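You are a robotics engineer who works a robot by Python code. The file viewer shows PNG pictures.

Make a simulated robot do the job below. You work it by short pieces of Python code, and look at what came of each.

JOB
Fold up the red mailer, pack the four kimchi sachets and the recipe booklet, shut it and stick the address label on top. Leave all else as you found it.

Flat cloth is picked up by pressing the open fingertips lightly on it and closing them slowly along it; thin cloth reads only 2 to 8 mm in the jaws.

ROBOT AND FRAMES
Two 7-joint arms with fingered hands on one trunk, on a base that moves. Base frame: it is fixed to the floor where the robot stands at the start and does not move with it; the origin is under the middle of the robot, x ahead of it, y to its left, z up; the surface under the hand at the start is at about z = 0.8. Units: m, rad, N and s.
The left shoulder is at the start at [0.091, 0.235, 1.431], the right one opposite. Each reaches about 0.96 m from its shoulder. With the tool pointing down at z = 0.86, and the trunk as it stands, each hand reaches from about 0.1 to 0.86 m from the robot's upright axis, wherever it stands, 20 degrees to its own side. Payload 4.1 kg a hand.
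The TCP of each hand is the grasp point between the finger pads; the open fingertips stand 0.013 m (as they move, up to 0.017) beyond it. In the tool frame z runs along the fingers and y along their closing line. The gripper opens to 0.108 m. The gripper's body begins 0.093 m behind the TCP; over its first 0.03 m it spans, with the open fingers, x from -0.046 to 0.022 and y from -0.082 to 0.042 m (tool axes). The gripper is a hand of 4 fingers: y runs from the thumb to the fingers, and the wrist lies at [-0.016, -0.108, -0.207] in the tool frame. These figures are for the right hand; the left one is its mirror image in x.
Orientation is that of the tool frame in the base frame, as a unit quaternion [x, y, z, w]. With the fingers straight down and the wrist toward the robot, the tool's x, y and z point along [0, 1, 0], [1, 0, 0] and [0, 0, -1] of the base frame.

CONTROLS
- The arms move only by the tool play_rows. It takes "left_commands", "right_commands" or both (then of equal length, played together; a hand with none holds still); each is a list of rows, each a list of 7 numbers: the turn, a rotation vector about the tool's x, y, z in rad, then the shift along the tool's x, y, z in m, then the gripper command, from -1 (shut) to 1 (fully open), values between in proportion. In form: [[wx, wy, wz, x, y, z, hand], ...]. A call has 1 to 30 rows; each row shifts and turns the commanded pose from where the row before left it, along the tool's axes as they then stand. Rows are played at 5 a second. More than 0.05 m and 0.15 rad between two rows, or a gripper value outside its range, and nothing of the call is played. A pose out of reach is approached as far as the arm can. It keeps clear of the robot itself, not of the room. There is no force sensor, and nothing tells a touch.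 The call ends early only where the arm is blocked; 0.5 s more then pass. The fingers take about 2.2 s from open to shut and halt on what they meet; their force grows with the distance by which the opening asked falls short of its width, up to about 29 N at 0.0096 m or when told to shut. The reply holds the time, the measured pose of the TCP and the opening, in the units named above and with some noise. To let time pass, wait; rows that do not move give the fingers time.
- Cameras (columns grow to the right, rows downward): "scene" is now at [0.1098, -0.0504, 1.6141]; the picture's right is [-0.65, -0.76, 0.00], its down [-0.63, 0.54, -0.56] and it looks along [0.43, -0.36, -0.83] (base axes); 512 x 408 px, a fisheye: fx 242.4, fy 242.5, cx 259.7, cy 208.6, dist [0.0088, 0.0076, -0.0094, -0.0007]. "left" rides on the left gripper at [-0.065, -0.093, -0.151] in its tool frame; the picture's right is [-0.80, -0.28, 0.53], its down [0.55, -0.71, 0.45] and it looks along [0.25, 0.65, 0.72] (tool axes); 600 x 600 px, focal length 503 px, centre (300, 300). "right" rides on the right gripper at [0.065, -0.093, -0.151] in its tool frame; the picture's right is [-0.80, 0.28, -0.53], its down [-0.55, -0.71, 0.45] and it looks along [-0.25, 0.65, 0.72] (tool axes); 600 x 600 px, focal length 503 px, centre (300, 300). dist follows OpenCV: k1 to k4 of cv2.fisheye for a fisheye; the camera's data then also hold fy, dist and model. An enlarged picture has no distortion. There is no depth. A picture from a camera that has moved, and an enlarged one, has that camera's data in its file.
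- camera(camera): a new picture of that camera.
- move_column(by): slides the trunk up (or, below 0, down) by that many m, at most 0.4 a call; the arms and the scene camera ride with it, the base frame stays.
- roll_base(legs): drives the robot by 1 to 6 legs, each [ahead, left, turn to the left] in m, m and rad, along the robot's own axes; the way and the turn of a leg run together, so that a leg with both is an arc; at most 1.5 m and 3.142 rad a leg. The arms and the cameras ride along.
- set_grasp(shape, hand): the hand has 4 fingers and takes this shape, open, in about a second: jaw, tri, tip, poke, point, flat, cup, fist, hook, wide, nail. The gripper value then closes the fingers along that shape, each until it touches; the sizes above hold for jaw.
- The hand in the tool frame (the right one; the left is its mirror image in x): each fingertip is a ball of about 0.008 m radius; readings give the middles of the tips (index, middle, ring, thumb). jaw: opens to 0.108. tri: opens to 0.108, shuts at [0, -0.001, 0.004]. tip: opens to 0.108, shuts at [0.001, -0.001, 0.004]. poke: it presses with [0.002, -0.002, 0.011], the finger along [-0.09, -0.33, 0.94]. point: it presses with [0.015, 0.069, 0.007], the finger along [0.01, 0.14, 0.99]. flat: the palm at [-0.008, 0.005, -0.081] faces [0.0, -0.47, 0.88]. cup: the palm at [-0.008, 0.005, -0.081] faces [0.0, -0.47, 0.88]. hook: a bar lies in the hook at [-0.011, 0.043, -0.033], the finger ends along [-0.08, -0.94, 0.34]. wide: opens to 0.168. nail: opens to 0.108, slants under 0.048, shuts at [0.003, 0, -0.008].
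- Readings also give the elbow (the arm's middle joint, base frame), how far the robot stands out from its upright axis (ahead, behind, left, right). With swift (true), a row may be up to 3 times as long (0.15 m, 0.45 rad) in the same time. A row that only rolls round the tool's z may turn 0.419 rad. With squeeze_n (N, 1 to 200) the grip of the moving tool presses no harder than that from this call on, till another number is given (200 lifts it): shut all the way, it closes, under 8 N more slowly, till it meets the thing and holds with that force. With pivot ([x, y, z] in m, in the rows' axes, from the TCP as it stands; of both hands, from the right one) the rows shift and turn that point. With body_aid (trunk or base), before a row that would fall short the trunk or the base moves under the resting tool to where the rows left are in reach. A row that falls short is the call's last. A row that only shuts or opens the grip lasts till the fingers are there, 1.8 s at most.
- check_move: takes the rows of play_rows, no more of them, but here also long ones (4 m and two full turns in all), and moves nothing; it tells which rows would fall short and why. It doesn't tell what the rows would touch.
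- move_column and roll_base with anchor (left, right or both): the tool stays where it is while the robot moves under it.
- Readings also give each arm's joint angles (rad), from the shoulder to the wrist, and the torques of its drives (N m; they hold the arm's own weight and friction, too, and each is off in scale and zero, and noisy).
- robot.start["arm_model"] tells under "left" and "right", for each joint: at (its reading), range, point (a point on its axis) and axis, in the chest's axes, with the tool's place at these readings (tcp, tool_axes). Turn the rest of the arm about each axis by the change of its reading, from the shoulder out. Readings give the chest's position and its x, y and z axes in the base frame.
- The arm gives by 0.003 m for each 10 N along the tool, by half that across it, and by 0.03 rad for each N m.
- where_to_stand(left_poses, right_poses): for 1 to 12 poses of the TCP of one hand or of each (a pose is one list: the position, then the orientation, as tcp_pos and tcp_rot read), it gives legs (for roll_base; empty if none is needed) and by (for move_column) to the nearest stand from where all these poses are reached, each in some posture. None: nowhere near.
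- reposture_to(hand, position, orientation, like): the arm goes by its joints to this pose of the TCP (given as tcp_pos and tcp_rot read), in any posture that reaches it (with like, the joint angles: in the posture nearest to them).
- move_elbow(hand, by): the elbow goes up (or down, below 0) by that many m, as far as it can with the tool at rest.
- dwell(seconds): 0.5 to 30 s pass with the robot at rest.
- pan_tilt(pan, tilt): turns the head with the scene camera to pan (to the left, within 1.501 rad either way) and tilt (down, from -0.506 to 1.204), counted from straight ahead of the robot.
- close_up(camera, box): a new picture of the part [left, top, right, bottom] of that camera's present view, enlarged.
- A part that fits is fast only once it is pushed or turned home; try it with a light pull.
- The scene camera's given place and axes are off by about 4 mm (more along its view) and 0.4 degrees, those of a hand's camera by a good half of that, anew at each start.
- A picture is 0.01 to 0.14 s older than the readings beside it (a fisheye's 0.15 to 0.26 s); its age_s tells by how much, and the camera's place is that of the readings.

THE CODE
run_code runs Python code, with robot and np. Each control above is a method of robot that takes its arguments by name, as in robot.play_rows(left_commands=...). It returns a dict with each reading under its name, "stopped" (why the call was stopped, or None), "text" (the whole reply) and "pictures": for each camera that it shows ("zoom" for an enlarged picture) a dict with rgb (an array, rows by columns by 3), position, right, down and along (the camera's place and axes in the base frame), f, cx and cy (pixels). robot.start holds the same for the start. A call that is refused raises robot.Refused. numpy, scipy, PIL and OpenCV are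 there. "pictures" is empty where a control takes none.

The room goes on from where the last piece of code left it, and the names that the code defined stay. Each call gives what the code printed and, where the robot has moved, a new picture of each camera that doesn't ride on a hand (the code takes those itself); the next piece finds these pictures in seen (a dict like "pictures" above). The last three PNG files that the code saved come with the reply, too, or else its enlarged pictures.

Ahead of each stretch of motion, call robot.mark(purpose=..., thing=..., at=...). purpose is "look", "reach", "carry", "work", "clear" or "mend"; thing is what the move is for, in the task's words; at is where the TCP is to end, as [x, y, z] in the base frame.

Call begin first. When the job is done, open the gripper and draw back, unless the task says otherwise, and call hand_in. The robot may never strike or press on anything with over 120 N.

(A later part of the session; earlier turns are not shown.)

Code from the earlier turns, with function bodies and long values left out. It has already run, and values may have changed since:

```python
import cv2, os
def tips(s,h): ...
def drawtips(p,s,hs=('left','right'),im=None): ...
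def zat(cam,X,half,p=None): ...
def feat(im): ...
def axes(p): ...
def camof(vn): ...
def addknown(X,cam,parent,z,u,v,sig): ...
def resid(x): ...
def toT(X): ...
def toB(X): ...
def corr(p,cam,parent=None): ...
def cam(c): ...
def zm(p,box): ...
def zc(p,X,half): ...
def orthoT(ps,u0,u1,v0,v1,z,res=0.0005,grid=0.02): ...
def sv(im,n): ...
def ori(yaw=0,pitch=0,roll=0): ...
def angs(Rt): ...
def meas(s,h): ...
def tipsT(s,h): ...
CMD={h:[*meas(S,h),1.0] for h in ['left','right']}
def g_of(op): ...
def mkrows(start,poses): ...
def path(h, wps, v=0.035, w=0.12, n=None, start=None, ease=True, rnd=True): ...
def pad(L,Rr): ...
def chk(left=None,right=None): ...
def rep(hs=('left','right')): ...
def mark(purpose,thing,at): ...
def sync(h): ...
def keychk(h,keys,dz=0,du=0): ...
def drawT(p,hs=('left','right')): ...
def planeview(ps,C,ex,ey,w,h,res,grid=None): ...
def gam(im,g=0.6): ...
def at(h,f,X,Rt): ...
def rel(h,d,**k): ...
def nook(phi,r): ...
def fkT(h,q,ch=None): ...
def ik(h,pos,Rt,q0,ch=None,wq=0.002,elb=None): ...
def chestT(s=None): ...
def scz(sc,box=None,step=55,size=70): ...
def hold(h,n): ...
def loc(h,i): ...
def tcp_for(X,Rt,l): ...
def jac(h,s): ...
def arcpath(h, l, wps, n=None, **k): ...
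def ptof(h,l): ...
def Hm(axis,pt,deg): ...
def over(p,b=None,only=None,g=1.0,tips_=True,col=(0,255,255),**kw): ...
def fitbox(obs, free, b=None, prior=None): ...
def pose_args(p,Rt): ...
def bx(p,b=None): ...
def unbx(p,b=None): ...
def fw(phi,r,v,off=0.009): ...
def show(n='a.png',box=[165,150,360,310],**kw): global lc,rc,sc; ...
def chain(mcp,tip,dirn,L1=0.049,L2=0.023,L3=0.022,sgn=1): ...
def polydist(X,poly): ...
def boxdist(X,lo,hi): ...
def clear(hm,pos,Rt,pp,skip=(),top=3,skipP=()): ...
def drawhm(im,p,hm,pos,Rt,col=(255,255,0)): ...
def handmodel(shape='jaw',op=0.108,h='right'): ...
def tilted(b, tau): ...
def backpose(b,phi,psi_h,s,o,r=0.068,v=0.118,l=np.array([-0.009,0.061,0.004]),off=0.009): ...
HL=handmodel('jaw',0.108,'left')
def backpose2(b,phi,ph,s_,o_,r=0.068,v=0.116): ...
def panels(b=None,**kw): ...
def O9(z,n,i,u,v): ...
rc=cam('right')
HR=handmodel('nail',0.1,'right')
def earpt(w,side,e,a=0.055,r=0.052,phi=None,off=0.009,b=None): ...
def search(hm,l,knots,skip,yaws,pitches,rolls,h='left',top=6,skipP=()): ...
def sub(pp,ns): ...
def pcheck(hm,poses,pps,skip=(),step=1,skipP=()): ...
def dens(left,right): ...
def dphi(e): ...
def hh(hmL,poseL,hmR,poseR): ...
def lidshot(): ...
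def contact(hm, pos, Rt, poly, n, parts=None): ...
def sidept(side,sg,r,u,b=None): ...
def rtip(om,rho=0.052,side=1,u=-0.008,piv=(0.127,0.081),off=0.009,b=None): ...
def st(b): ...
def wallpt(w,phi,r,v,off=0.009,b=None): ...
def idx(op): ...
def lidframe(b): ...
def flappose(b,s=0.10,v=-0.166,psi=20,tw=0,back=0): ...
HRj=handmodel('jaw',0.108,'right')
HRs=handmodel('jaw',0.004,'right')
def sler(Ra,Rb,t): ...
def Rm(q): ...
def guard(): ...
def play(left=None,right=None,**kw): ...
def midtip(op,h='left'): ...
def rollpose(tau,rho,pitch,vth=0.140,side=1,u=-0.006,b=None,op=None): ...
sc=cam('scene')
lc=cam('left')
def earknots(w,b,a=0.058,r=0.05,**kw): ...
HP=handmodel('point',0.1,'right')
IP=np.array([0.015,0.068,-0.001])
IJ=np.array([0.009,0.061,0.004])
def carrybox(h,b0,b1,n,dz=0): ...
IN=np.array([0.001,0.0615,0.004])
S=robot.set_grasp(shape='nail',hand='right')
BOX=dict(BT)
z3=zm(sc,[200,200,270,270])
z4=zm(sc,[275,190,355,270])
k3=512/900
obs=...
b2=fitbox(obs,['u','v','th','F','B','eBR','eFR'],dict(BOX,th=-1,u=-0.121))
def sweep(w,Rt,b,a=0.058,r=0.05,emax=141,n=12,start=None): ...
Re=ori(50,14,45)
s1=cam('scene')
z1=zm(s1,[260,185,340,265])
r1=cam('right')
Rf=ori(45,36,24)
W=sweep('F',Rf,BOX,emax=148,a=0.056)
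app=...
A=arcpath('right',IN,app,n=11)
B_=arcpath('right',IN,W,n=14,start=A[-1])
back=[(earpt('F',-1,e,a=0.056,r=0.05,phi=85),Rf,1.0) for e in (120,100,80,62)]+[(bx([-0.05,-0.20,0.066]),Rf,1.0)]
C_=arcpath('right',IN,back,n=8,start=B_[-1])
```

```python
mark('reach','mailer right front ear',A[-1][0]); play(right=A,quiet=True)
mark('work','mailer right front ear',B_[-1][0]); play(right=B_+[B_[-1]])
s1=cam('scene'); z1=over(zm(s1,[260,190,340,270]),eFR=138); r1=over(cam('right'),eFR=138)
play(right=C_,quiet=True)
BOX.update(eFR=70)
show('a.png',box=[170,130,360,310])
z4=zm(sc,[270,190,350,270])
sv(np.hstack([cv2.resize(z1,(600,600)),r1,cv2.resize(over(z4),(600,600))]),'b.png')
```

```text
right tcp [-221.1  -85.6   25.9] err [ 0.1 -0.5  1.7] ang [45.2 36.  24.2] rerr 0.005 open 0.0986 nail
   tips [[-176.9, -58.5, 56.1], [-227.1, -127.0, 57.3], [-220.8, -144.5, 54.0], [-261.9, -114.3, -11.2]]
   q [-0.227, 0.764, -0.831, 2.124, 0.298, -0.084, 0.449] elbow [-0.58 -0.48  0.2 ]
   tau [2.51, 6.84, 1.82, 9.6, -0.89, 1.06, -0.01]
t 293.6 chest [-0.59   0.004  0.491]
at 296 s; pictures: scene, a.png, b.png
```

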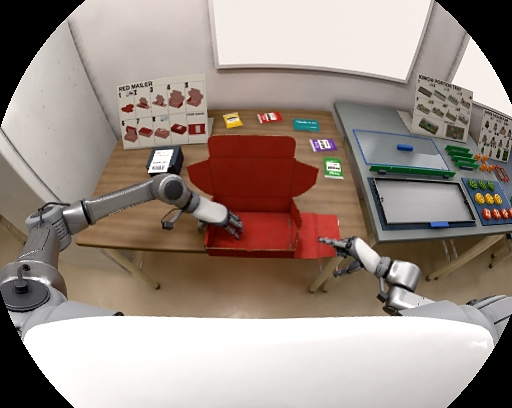

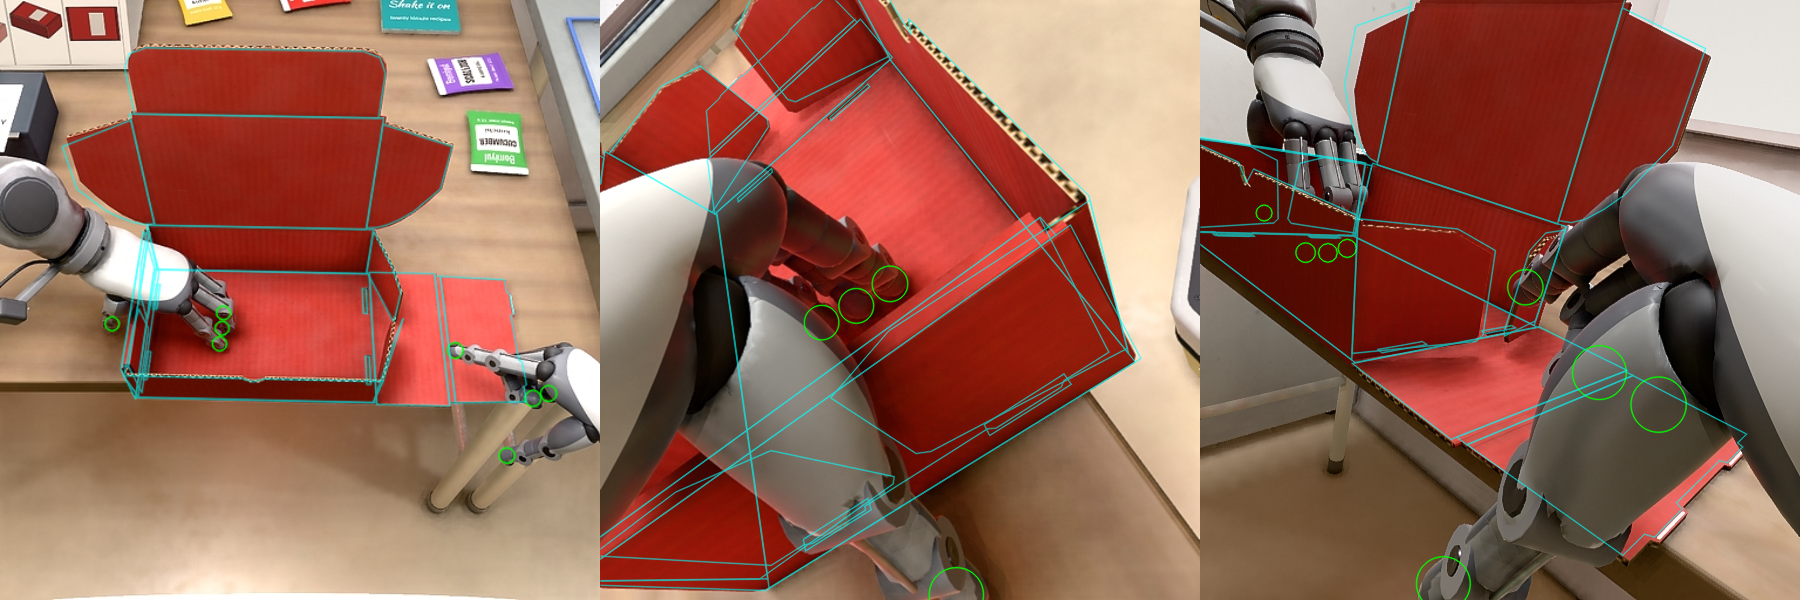

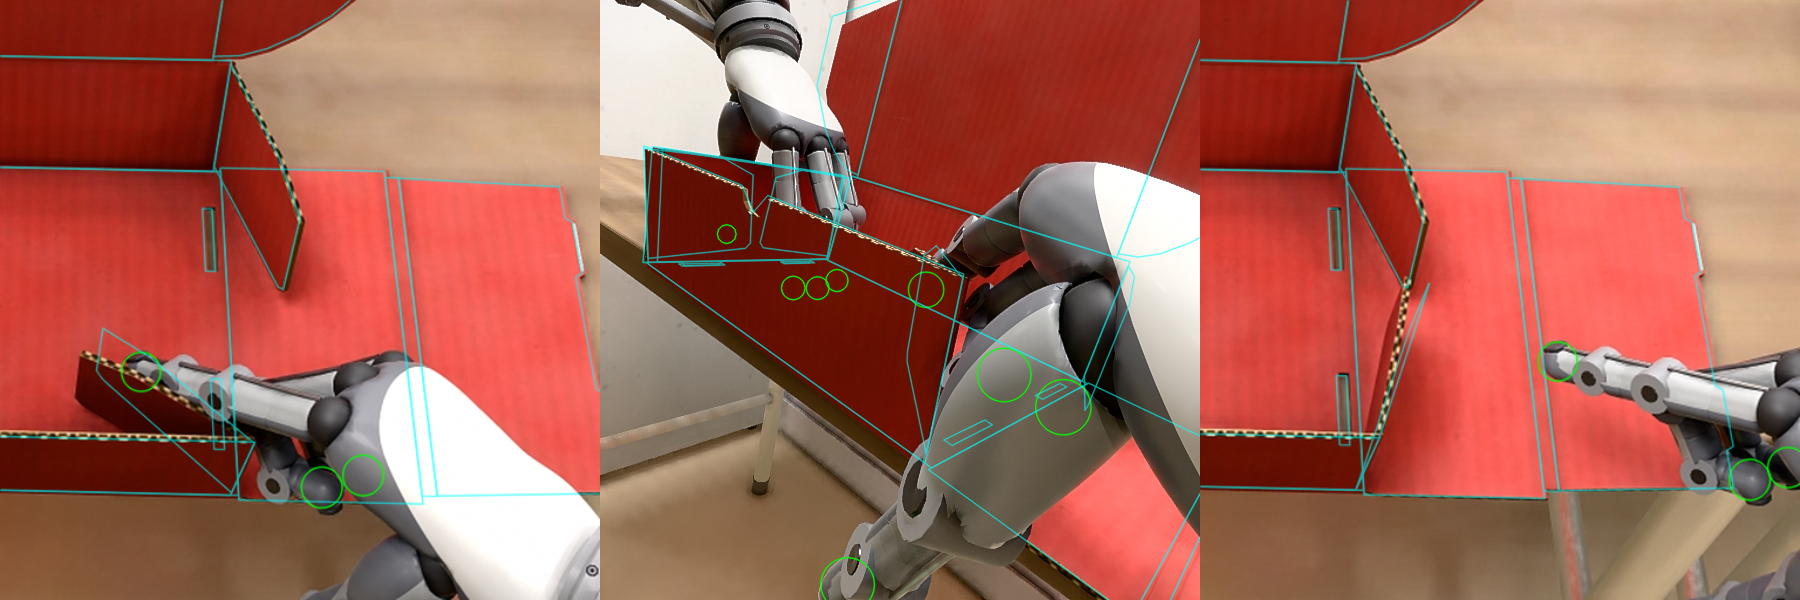

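```python
BOX.update(eFR=79,eBR=70)
MJ=np.array([-0.01,0.062,0.004])
tipsK=[(-84,266,-31),(-82,266,-3),(-71,261,34),(-57,250,67),(-42,228,94),(-29,201,114),(-15,169,129),(-6,137,135)]
ysK=[65,65,67,72,78,84,88,90]; psK=[52,52,50,46,40,33,26,20]; sgK=[0,2,18,35,52,65,78,88]
KK=[(bx([t[0]/1000,-t[1]/1000,t[2]/1000]),ori(y+BOX['th'],p_,0),1.0) for t,y,p_ in zip(tipsK,ysK,psK)]
app=[(bx([-0.10,-0.245,0.05]),ori(52,42,14),1.0),(bx([-0.125,-0.268,0.0]),ori(60,50,4),1.0),(bx([-0.108,-0.27,-0.033]),KK[0][1],1.0),KK[0]]
A=arcpath('right',MJ,app,n=12)
pcheck(HRj,[tuple(CMD['right'])]+A,panels())
B_=arcpath('right',MJ,KK[1:],n=16,start=A[-1])
for k_,s_ in zip(KK,sgK):
    print(s_,clear(HRj,k_[0]-k_[1]@MJ,k_[1],panels(sR=s_,eFR=88 if s_>30 else 79,eBR=88 if s_>30 else 70),top=3))
chk(right=A+B_)
```

```text
[(47.2, 'r2', 'bR'), (46.5, 'r2', 'bR'), (44.6, 'r2', 'bR'), (41.9, 'r2', 'bR'), (39.4, 'r2', 'bR'), (32.9, 'r2', 'bR'), (24.3, 'r2', 'bR'), (21.1, 'r2', 'bR'), (24.9, 'r2', 'bR'), (20.5, 'r2', 'bR'), (15.9, 'r1', 'bR'), (5.0, 'r1', 'bR'), (3.0, 'r1', 'bR')]
0 [(3.0, 'r1', 'bR'), (7.4, 'r2', 'table'), (50.4, 'i2', 'aR')]
2 [(-7.8, 'r2', 'bR'), (5.4, 'r2', 'table'), (40.5, 'i2', 'aR')]
18 [(-9.1, 'm1', 'bR'), (28.2, 'r2', 'table'), (36.9, 'i2', 'aR')]
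35 [(-2.9, 'i1', 'bR'), (26.8, 't2', 'table'), (40.3, 'i2', 'aR')]
52 [(6.5, 'i1', 'bR'), (12.3, 't2', 'table'), (41.6, 'i2', 'aR')]
65 [(7.0, 'i1', 'bR'), (39.9, 't2', 'table'), (41.1, 'i2', 'aR')]
78 [(3.3, 'i2', 'bR'), (41.3, 'i2', 'aR'), (47.6, 'i2', 'sR')]
88 [(-5.2, 'i2', 'bR'), (40.7, 'i2', 'aR'), (47.2, 'm2', 'sR')]
every row is in reach
right fingertips at the last pose, as now bent (base frame): [[0.379, -0.564, 0.939], [0.367, -0.643, 0.968], [0.382, -0.654, 0.974], [0.355, -0.677, 0.898]]
at 296 s; pictures: scene
```

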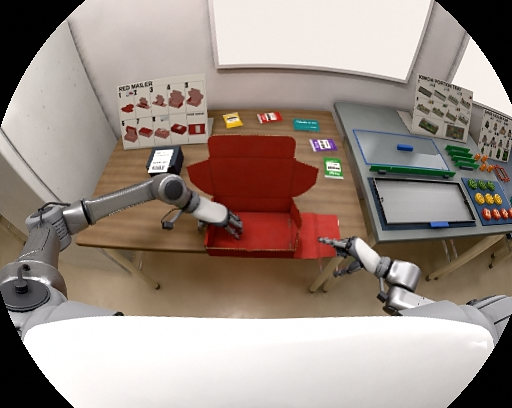

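```python
S=robot.set_grasp(shape='jaw',hand='right'); CMD['right'][2]=1.0
mark('reach','mailer right side wall',A[-1][0]); play(right=A,quiet=True)
mark('work','mailer right side wall',B_[-1][0]); play(right=B_[:9]); rep(['left'])
print((unbx(ptof('right',MJ))*1000).round(0))
show('a.png',box=[170,130,360,310],sR=48,eFR=86,eBR=84)
sv(zm(sc,[265,185,345,265])['rgb'],'b.png')
```

```text
right tcp [-190.  -246.4   62.8] err [ 0.6 -0.7  1.5] ang [78.  38.8 -0.2] rerr 0.009 open 0.1042 jaw
   tips [[-188.8, -196.3, 97.3], [-168.4, -197.4, 99.4], [-153.3, -204.7, 102.6], [-192.5, -294.1, 23.1]]
   q [0.213, 1.29, -1.154, 1.798, -0.033, 0.731, 0.635] elbow [-0.45 -0.59  0.36]
   tau [8.22, 14.56, 6.52, 5.66, 0.27, 1.3, 0.06]
t 302.5 chest [-0.587  0.003  0.49 ]
left tcp [-128.6  129.9   14. ] err [ 2.5 -3.3  5.3] ang [-93.1  -0.5   0.5] rerr 0.028 open 0.1046 jaw
   tips [[-140.8, 69.1, 9.8], [-121.9, 70.8, 8.6], [-104.3, 66.3, 14.4], [-118.6, 190.9, 13.5]]
   q [0.677, 0.902, -1.148, 1.656, -1.529, 0.82, 2.098] elbow [-0.29  0.5   0.31]
   tau [11.21, 8.98, 2.6, 2.23, -0.69, 1.74, -0.13]
t 302.5 chest [-0.587  0.003  0.49 ]
[ -40. -224.   97.]
at 303 s; pictures: scene, a.png, b.png
```

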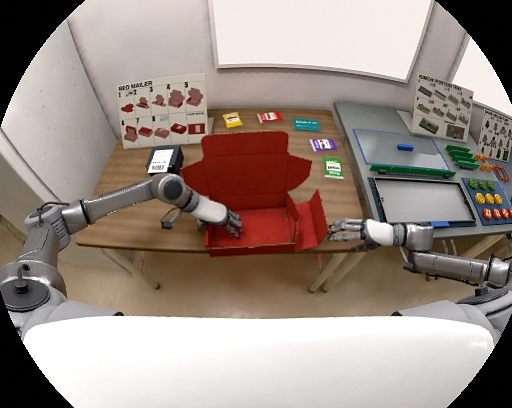

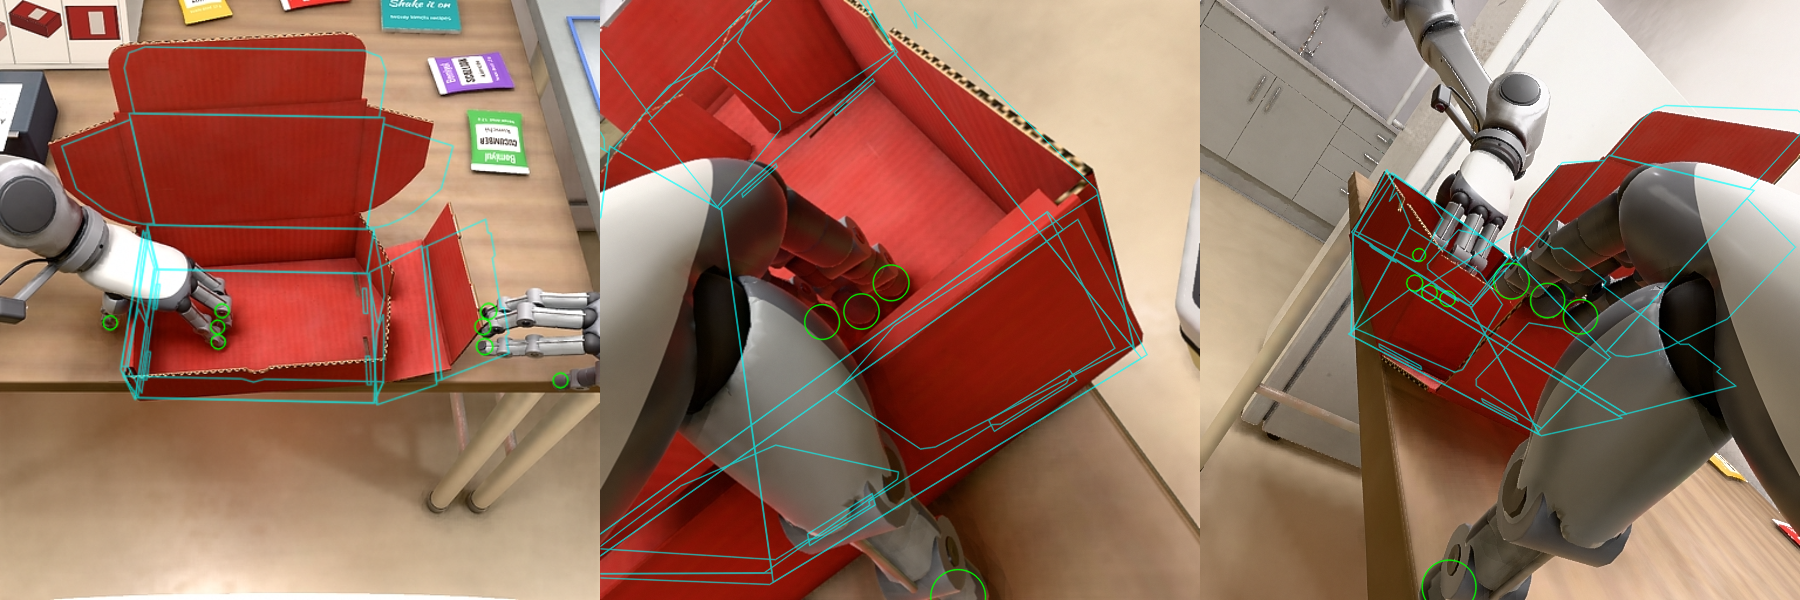

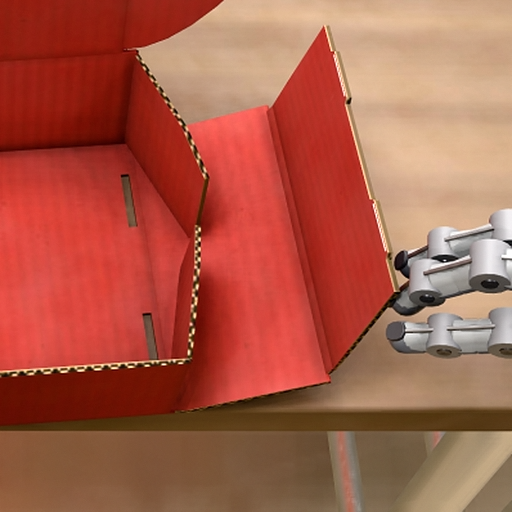

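```python
z4=zm(sc,[265,185,345,265]); z3=zm(sc,[200,190,280,270]); z1=zm(lc,[0,0,300,300])
obs=[(z4,'bR',1,397,291),(z4,'bR',10,327,26),(z4,'sR',2,269,106),(z4,'sR',1,329,381),(z4,'sR',0,175,412),(z4,'slotRb',1,122,176),(z4,'F',5,189,361),(z4,'B',2,136,51),(z4,'eBR',3,207,177),(z4,'eFR',3,197,227),(lc,'sL',0,541,343),(lc,'F',1,490,172)]
b2=fitbox(obs,['u','v','th','z','roll','sR','bR','eBR','eFR','F','B'],dict(BOX,th=3,sR=22,aR=22,bR=22,roll=-2,z=0.005))
sv(np.hstack([cv2.resize(over(z3,b2),(900,900)),cv2.resize(over(z4,b2),(900,900))]),'a.png')
sv(np.hstack([cv2.resize(gam(z1['rgb'],0.6),(900,900)),cv2.resize(over(z1,b2,g=0.6),(900,900))]),'b.png')
sv(np.hstack([cv2.resize(gam(rc['rgb'],0.6),(900,900)),cv2.resize(over(rc,b2,g=0.6),(900,900))]),'c.png')
print([(unbx(t,b2)*1000).round(1) for t in tipsT(S,'right')],[(unbx(t,b2)*1000).round(1) for t in tipsT(S,'left')])
```

```text
{'u': -0.1135, 'v': 0.0288, 'th': 4.1, 'z': 0.0001, 'roll': -0.1, 'sR': 20.4, 'bR': 39.4, 'eBR': 70.1, 'eFR': 77.6, 'F': 83.3, 'B': 84.8} res mm [1.1 0.4 1.1 0.3 0.8 1.  0.9 1.2 0.3 1.2 0.5 0.6]
[array([ -91.2, -219.1,   97.2]), array([ -71. , -221.7,   99.3]), array([ -56.4, -230. ,  102.5]), array([-102. , -316.4,   23. ])] [array([-24.3,  42.1,   9.7]), array([-5.3, 42.5,  8.5]), array([11.9, 36.7, 14.3]), array([  6.6, 162. ,  13.4])]
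at 303 s; pictures: a.png, b.png, c.png
```

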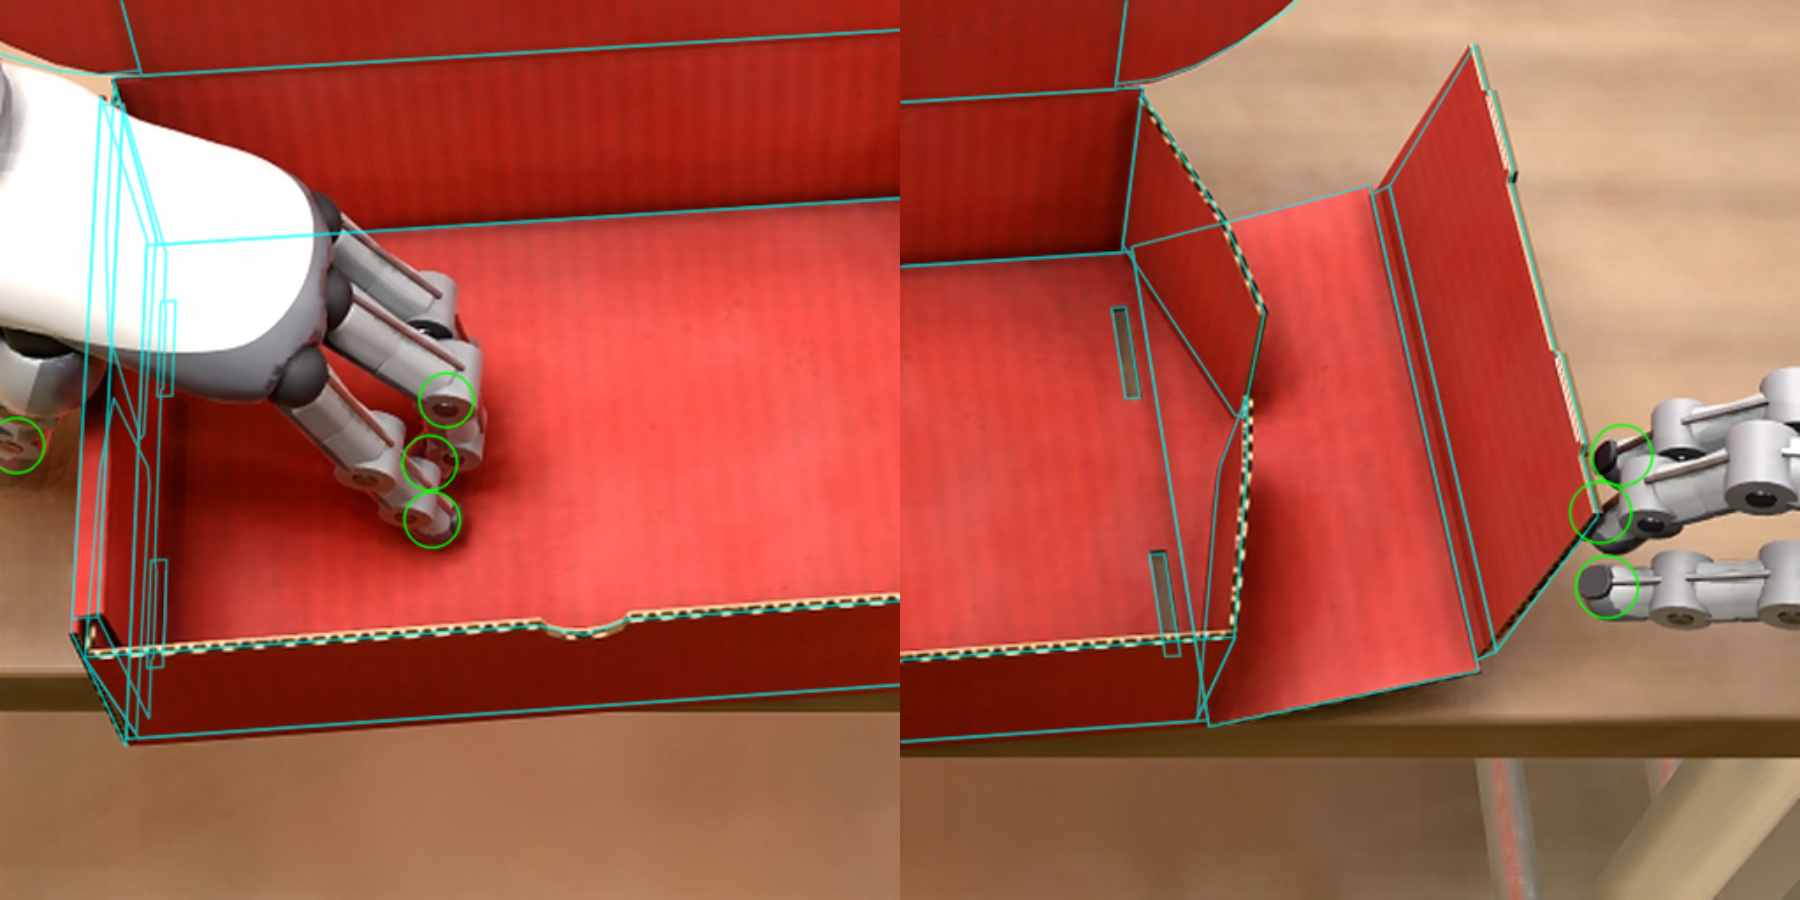

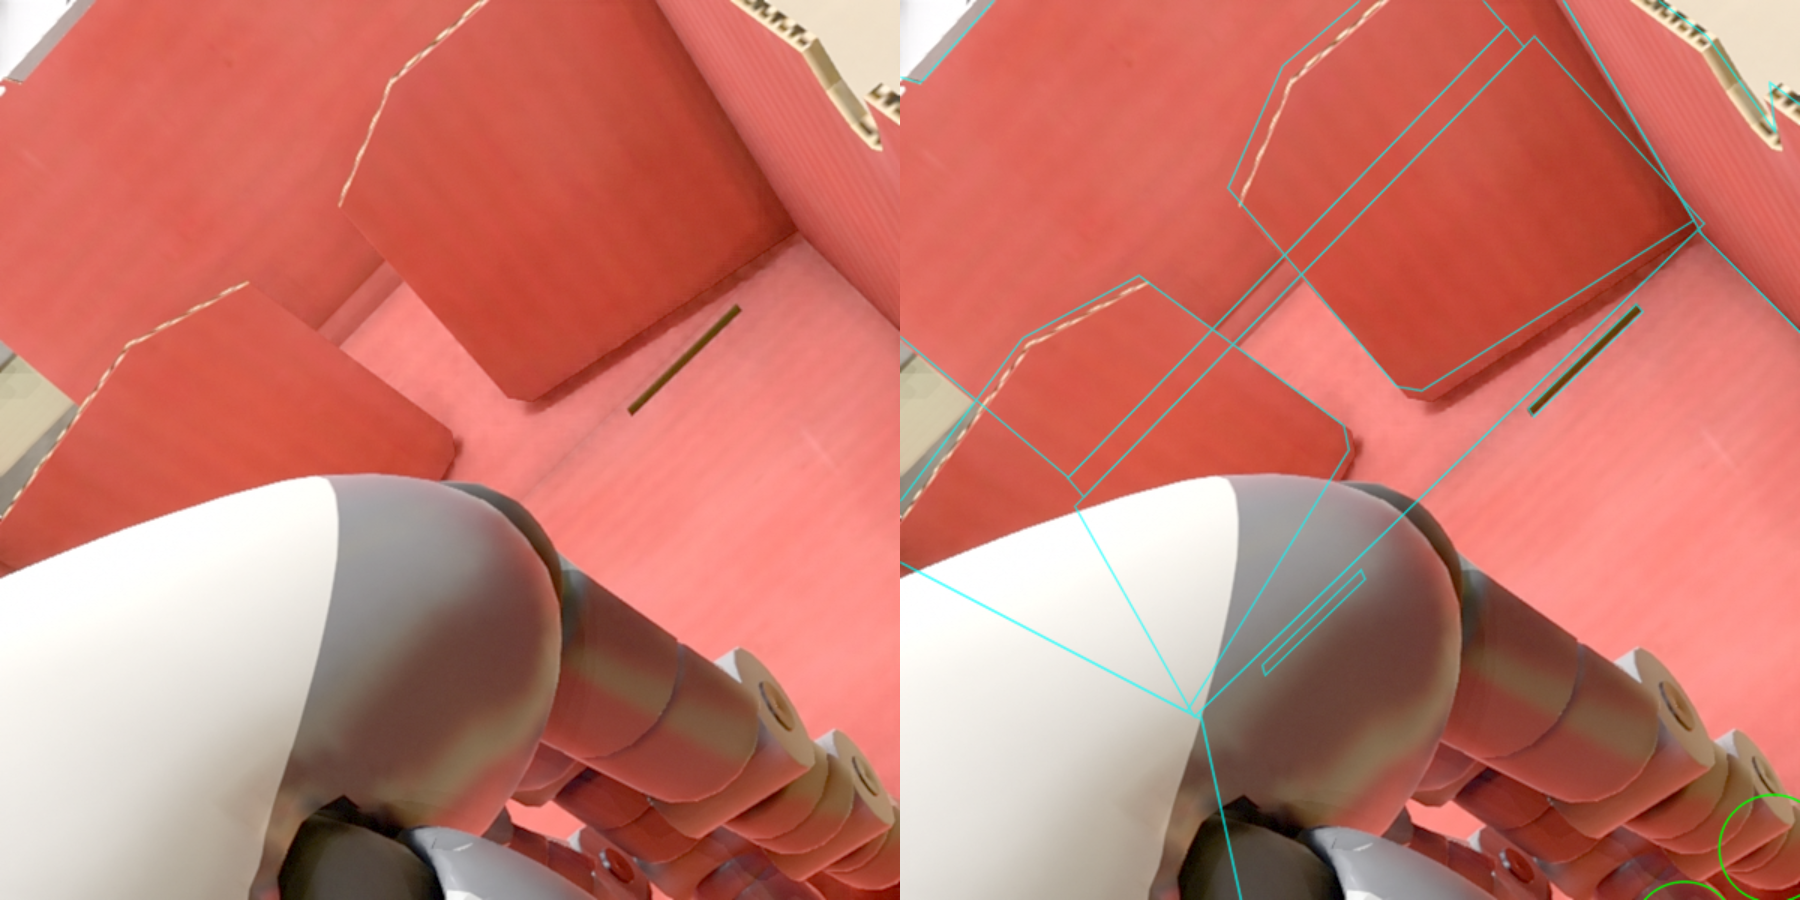

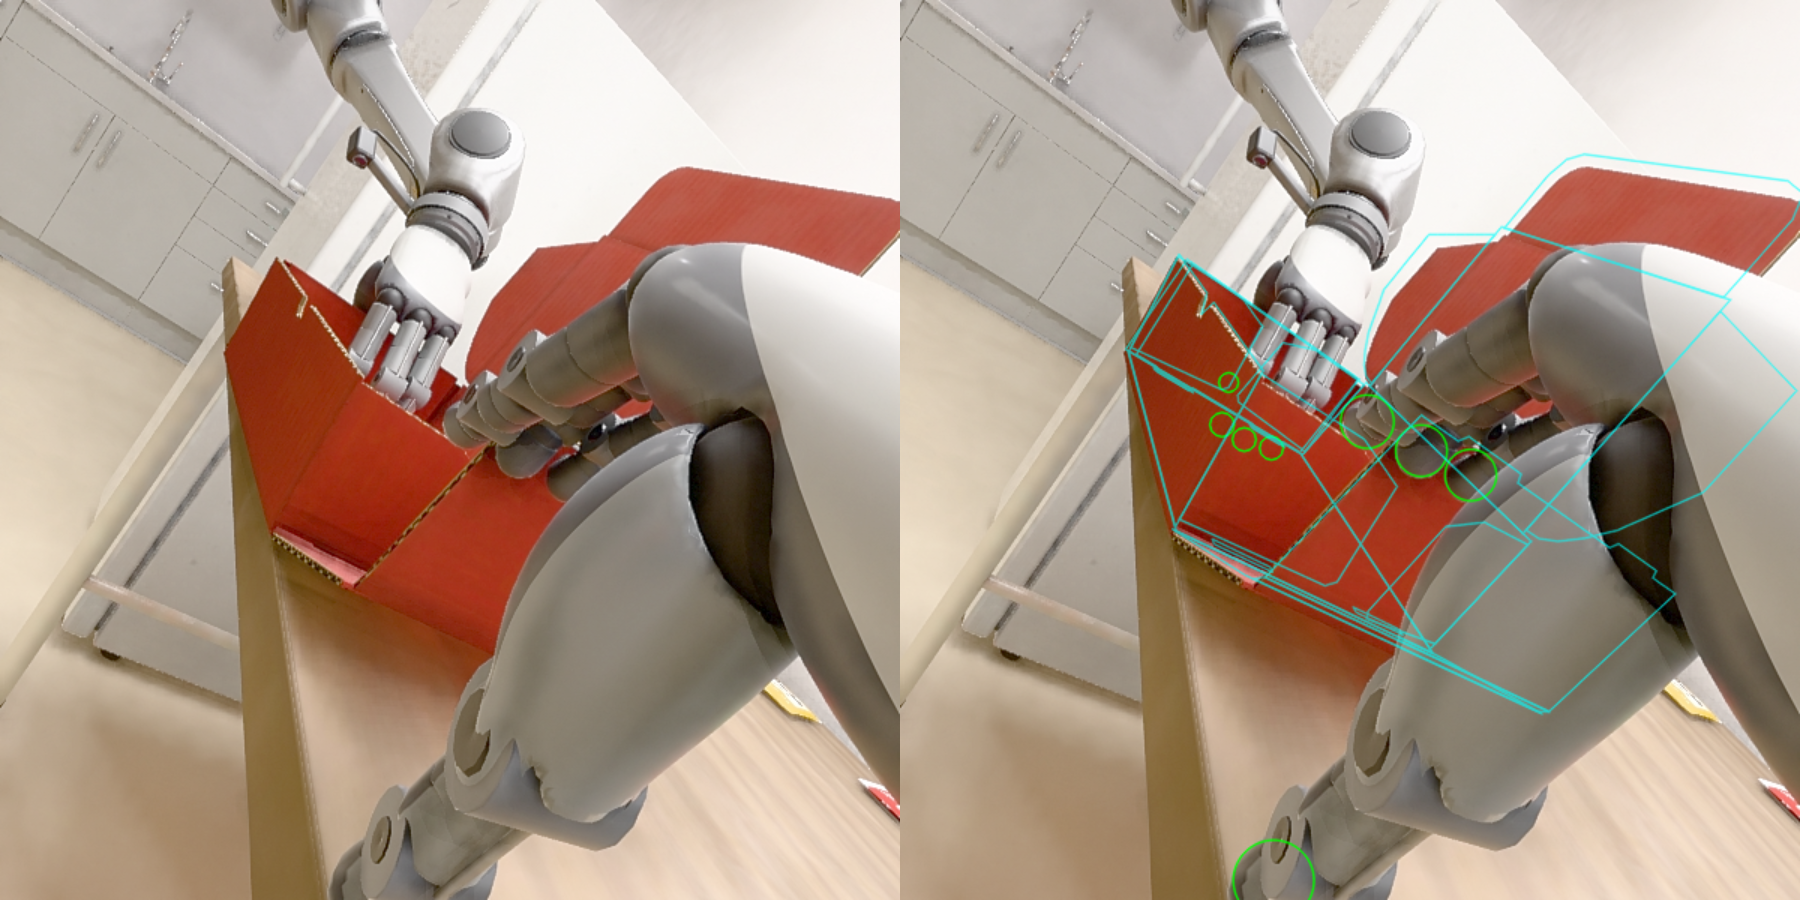

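```python
BOX.update({k_:b2[k_] for k_ in ('u','v','th','sR','eBR','eFR','F','B')}); BOX.update(aR=30.5,bR=30.5)
BR=dict(BOX,sR=13,aR=18,bR=18)
es=[68,90,110,130,152]
def ek2(b,a=0.056,r=0.054):
    out=[]
    for e in es:
        b_=dict(b,B=84,eBR=e); pp=panels(b_)
        out.append((earpt('B',-1,e,a=a,r=r,b=b_),sub(pp,('F','B','L','T','dR','eFR','eBR','base','sR','bR'))))
    return out
for nm,hm_,l_ in (('jaw',HRj,IJ),('jaw.06',handmodel('jaw',0.06,'right'),np.array([0.009,0.0375,0.004])),('jaw0',HRs,np.array([0.009,0.0095,0.004])),('point',HP,IP),('nail',HR,IN)):
    print(nm,search(hm_,l_,ek2(BR),skip=('i2',),yaws=range(15,121,15),pitches=range(-10,51,10),rolls=(-15,0,15,30,45),h='right',top=4))
```

```text
jaw [((-1.1, 'i1', 'eBR'), (30, 0, 0)), ((-1.2, 'm1', 'eBR'), (30, 0, 15)), ((-1.7, 'm1', 'eBR'), (30, 0, 30)), ((-2.7, 'r1', 'eBR'), (30, 0, 45))]
jaw.06 [((-4.0, 't2', 'eFR'), (15, 0, 15)), ((-4.6, 't2', 'eFR'), (15, 0, 0)), ((-5.1, 't1', 'eFR'), (15, 10, 0)), ((-5.1, 't0', 'eFR'), (15, 20, -15))]
jaw0 [((4.3, 'i1', 'eBR'), (15, 10, 15)), ((4.0, 'i1', 'eBR'), (15, 20, 15)), ((2.5, 't2', 'eBR'), (15, 20, 30)), ((0.7, 'm2', 'eBR'), (30, 30, 0))]
point [((2.8, 'i1', 'eBR'), (45, 0, 15)), ((2.1, 'i1', 'eBR'), (15, -10, 15)), ((1.7, 't2', 'eFR'), (15, -10, 30)), ((1.4, 'i1', 'eBR'), (60, 0, 0))]
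nail [((1.3, 'i1', 'eBR'), (30, -10, 30)), ((-0.2, 'i1', 'eBR'), (45, -10, 0)), ((-1.2, 't2', 'bR'), (105, -10, -15)), ((-1.4, 'i1', 'eBR'), (90, -10, -15))]
at 303 s; pictures: none, as the robot has not moved
```

```python
I0=np.array([0.009,0.0085,0.004]); Rq=ori(20,15,15)
Rcur=CMD['right'][1]
def tipL(g): return np.array([0.009,(g+1)/2*0.108/2+0.008,0.004])
wp=[(bx([-0.085,-0.255,0.098]),Rcur,0.7),(bx([-0.075,-0.29,0.10]),ori(72,33,2),0.3),(bx([-0.04,-0.265,0.135]),ori(55,25,7),-0.2),(bx([0.01,-0.205,0.12]),ori(32,17,12),-0.75),(bx([0.028,-0.178,0.082]),Rq,-1),(bx([0.028,-0.168,0.06]),Rq,-1)]
def viatip(h,wps,lf,n,start=None,ease=True):
    s_=start or CMD[h]
    ps=path(h,wps,start=(s_[0]+s_[1]@lf(s_[2]),s_[1],s_[2]),n=n,ease=ease)
    return [(p-Rt@lf(g),Rt,g) for p,Rt,g in ps]
A=viatip('right',wp,tipL,16)
def hmg(g,h='right'): return handmodel('jaw',max(0.002,(g+1)/2*0.108),h)
print([clear(hmg(p[2]),p[0],p[1],panels(BR),top=1)[0] for p in A]); print([round(p[2],2) for p in A])
ee=[68,80,92,104,116,128,140,153]
Wp=[(earpt('B',-1,e,a=0.056,r=0.054,phi=84),Rq,-1) for e in ee]
print([clear(HRs,p[0]-Rq@I0,Rq,panels(BR,eBR=e),skip=('i2',),top=2) for p,e in zip(Wp,ee)])
print([hh(HL,meas(S,'left'),HRs,(p[0]-Rq@I0,Rq)) for p in Wp])
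B_=arcpath('right',I0,Wp,n=10,start=A[-1])
C_=arcpath('right',I0,[Wp[5],Wp[3],Wp[1],(bx([0.028,-0.165,0.062]),Rq,-1)],n=7,start=B_[-1])
chk(right=A+B_+C_)
```

```text
[(15.4, 't2', 'table'), (15.1, 'r2', 'bR'), (9.6, 'm2', 'bR'), (13.8, 'i2', 'bR'), (24.8, 'i2', 'bR'), (27.0, 'i2', 'bR'), (32.3, 'i2', 'bR'), (42.1, 'i2', 'bR'), (33.5, 't2', 'bR'), (21.6, 't2', 'bR'), (24.5, 't2', 'bR'), (32.7, 'r2', 'bR'), (27.4, 'r2', 'bR'), (21.9, 'i2', 'eBR'), (13.3, 'i2', 'eBR'), (11.2, 'i2', 'eBR')]
[0.97, 0.87, 0.7, 0.52, 0.34, 0.17, -0.0, -0.17, -0.32, -0.46, -0.61, -0.76, -0.89, -1.0, -1.0, -1.0]
[[(5.1, 'i1', 'eBR'), (22.9, 'm0', 'dR')], [(5.7, 'i1', 'eBR'), (24.3, 't2', 'eFR')], [(6.0, 'i1', 'eBR'), (16.5, 't1', 'eFR')], [(6.1, 'i1', 'eBR'), (12.7, 't1', 'eFR')], [(5.9, 'i1', 'eBR'), (15.3, 't1', 'eFR')], [(5.5, 'i1', 'eBR'), (17.9, 'r0', 'dR')], [(4.8, 'i1', 'eBR'), (11.4, 'r0', 'dR')], [(1.6, 'm2', 'eBR'), (2.2, 'r0', 'dR')]]
[174, 162, 151, 139, 128, 117, 109, 104]
every row is in reach
right fingertips at the last pose, as now bent (base frame): [[0.491, -0.599, 0.879], [0.496, -0.618, 0.875], [0.496, -0.635, 0.874], [0.376, -0.619, 0.846]]
at 303 s; pictures: scene
```

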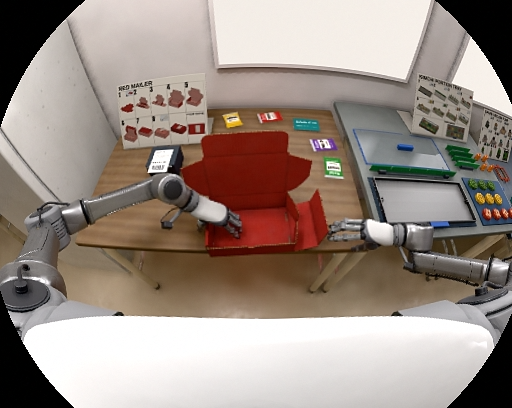

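```python
Lp=rel('left',[0,0,-0.003],n=3)
mark('mend','mailer right back ear',B_[-1][0])
play(left=Lp,right=A,quiet=True)
s0=cam('scene'); z0=over(zm(s0,[260,180,345,265]),BR)
play(right=B_+[B_[-1]])
s1=cam('scene'); z1=over(zm(s1,[260,180,345,265]),BR,eBR=150); r1=over(cam('right'),BR,eBR=150)
play(right=C_,quiet=True)
show('a.png',box=[170,130,360,310],b=BR,eBR=79)
z4=zm(sc,[260,180,345,265])
sv(np.hstack([cv2.resize(z0,(600,600)),cv2.resize(z1,(600,600)),r1]),'b.png')
sv(np.hstack([cv2.resize(z4['rgb'],(900,900)),cv2.resize(over(z4,BR,eBR=79),(900,900))]),'c.png')
```

```text
right tcp [-62.  -58.9  60.1] err [-1.8 -0.3  2.6] ang [20.5 15.3 15.2] rerr 0.010 open 0.0 jaw
   tips [[-58.5, -46.2, 60.1], [-64.2, -71.4, 56.0], [-48.1, -80.9, 54.5], [-62.3, -55.9, 61.0]]
   q [0.312, 0.674, -1.007, 2.063, -0.037, -0.871, 1.168] elbow [-0.39 -0.45  0.2 ]
   tau [11.59, 5.78, 5.9, 8.29, -1.34, 0.58, 0.03]
t 309.7 chest [-0.588  0.005  0.49 ]
at 312 s; pictures: scene, a.png, b.png, c.png
```

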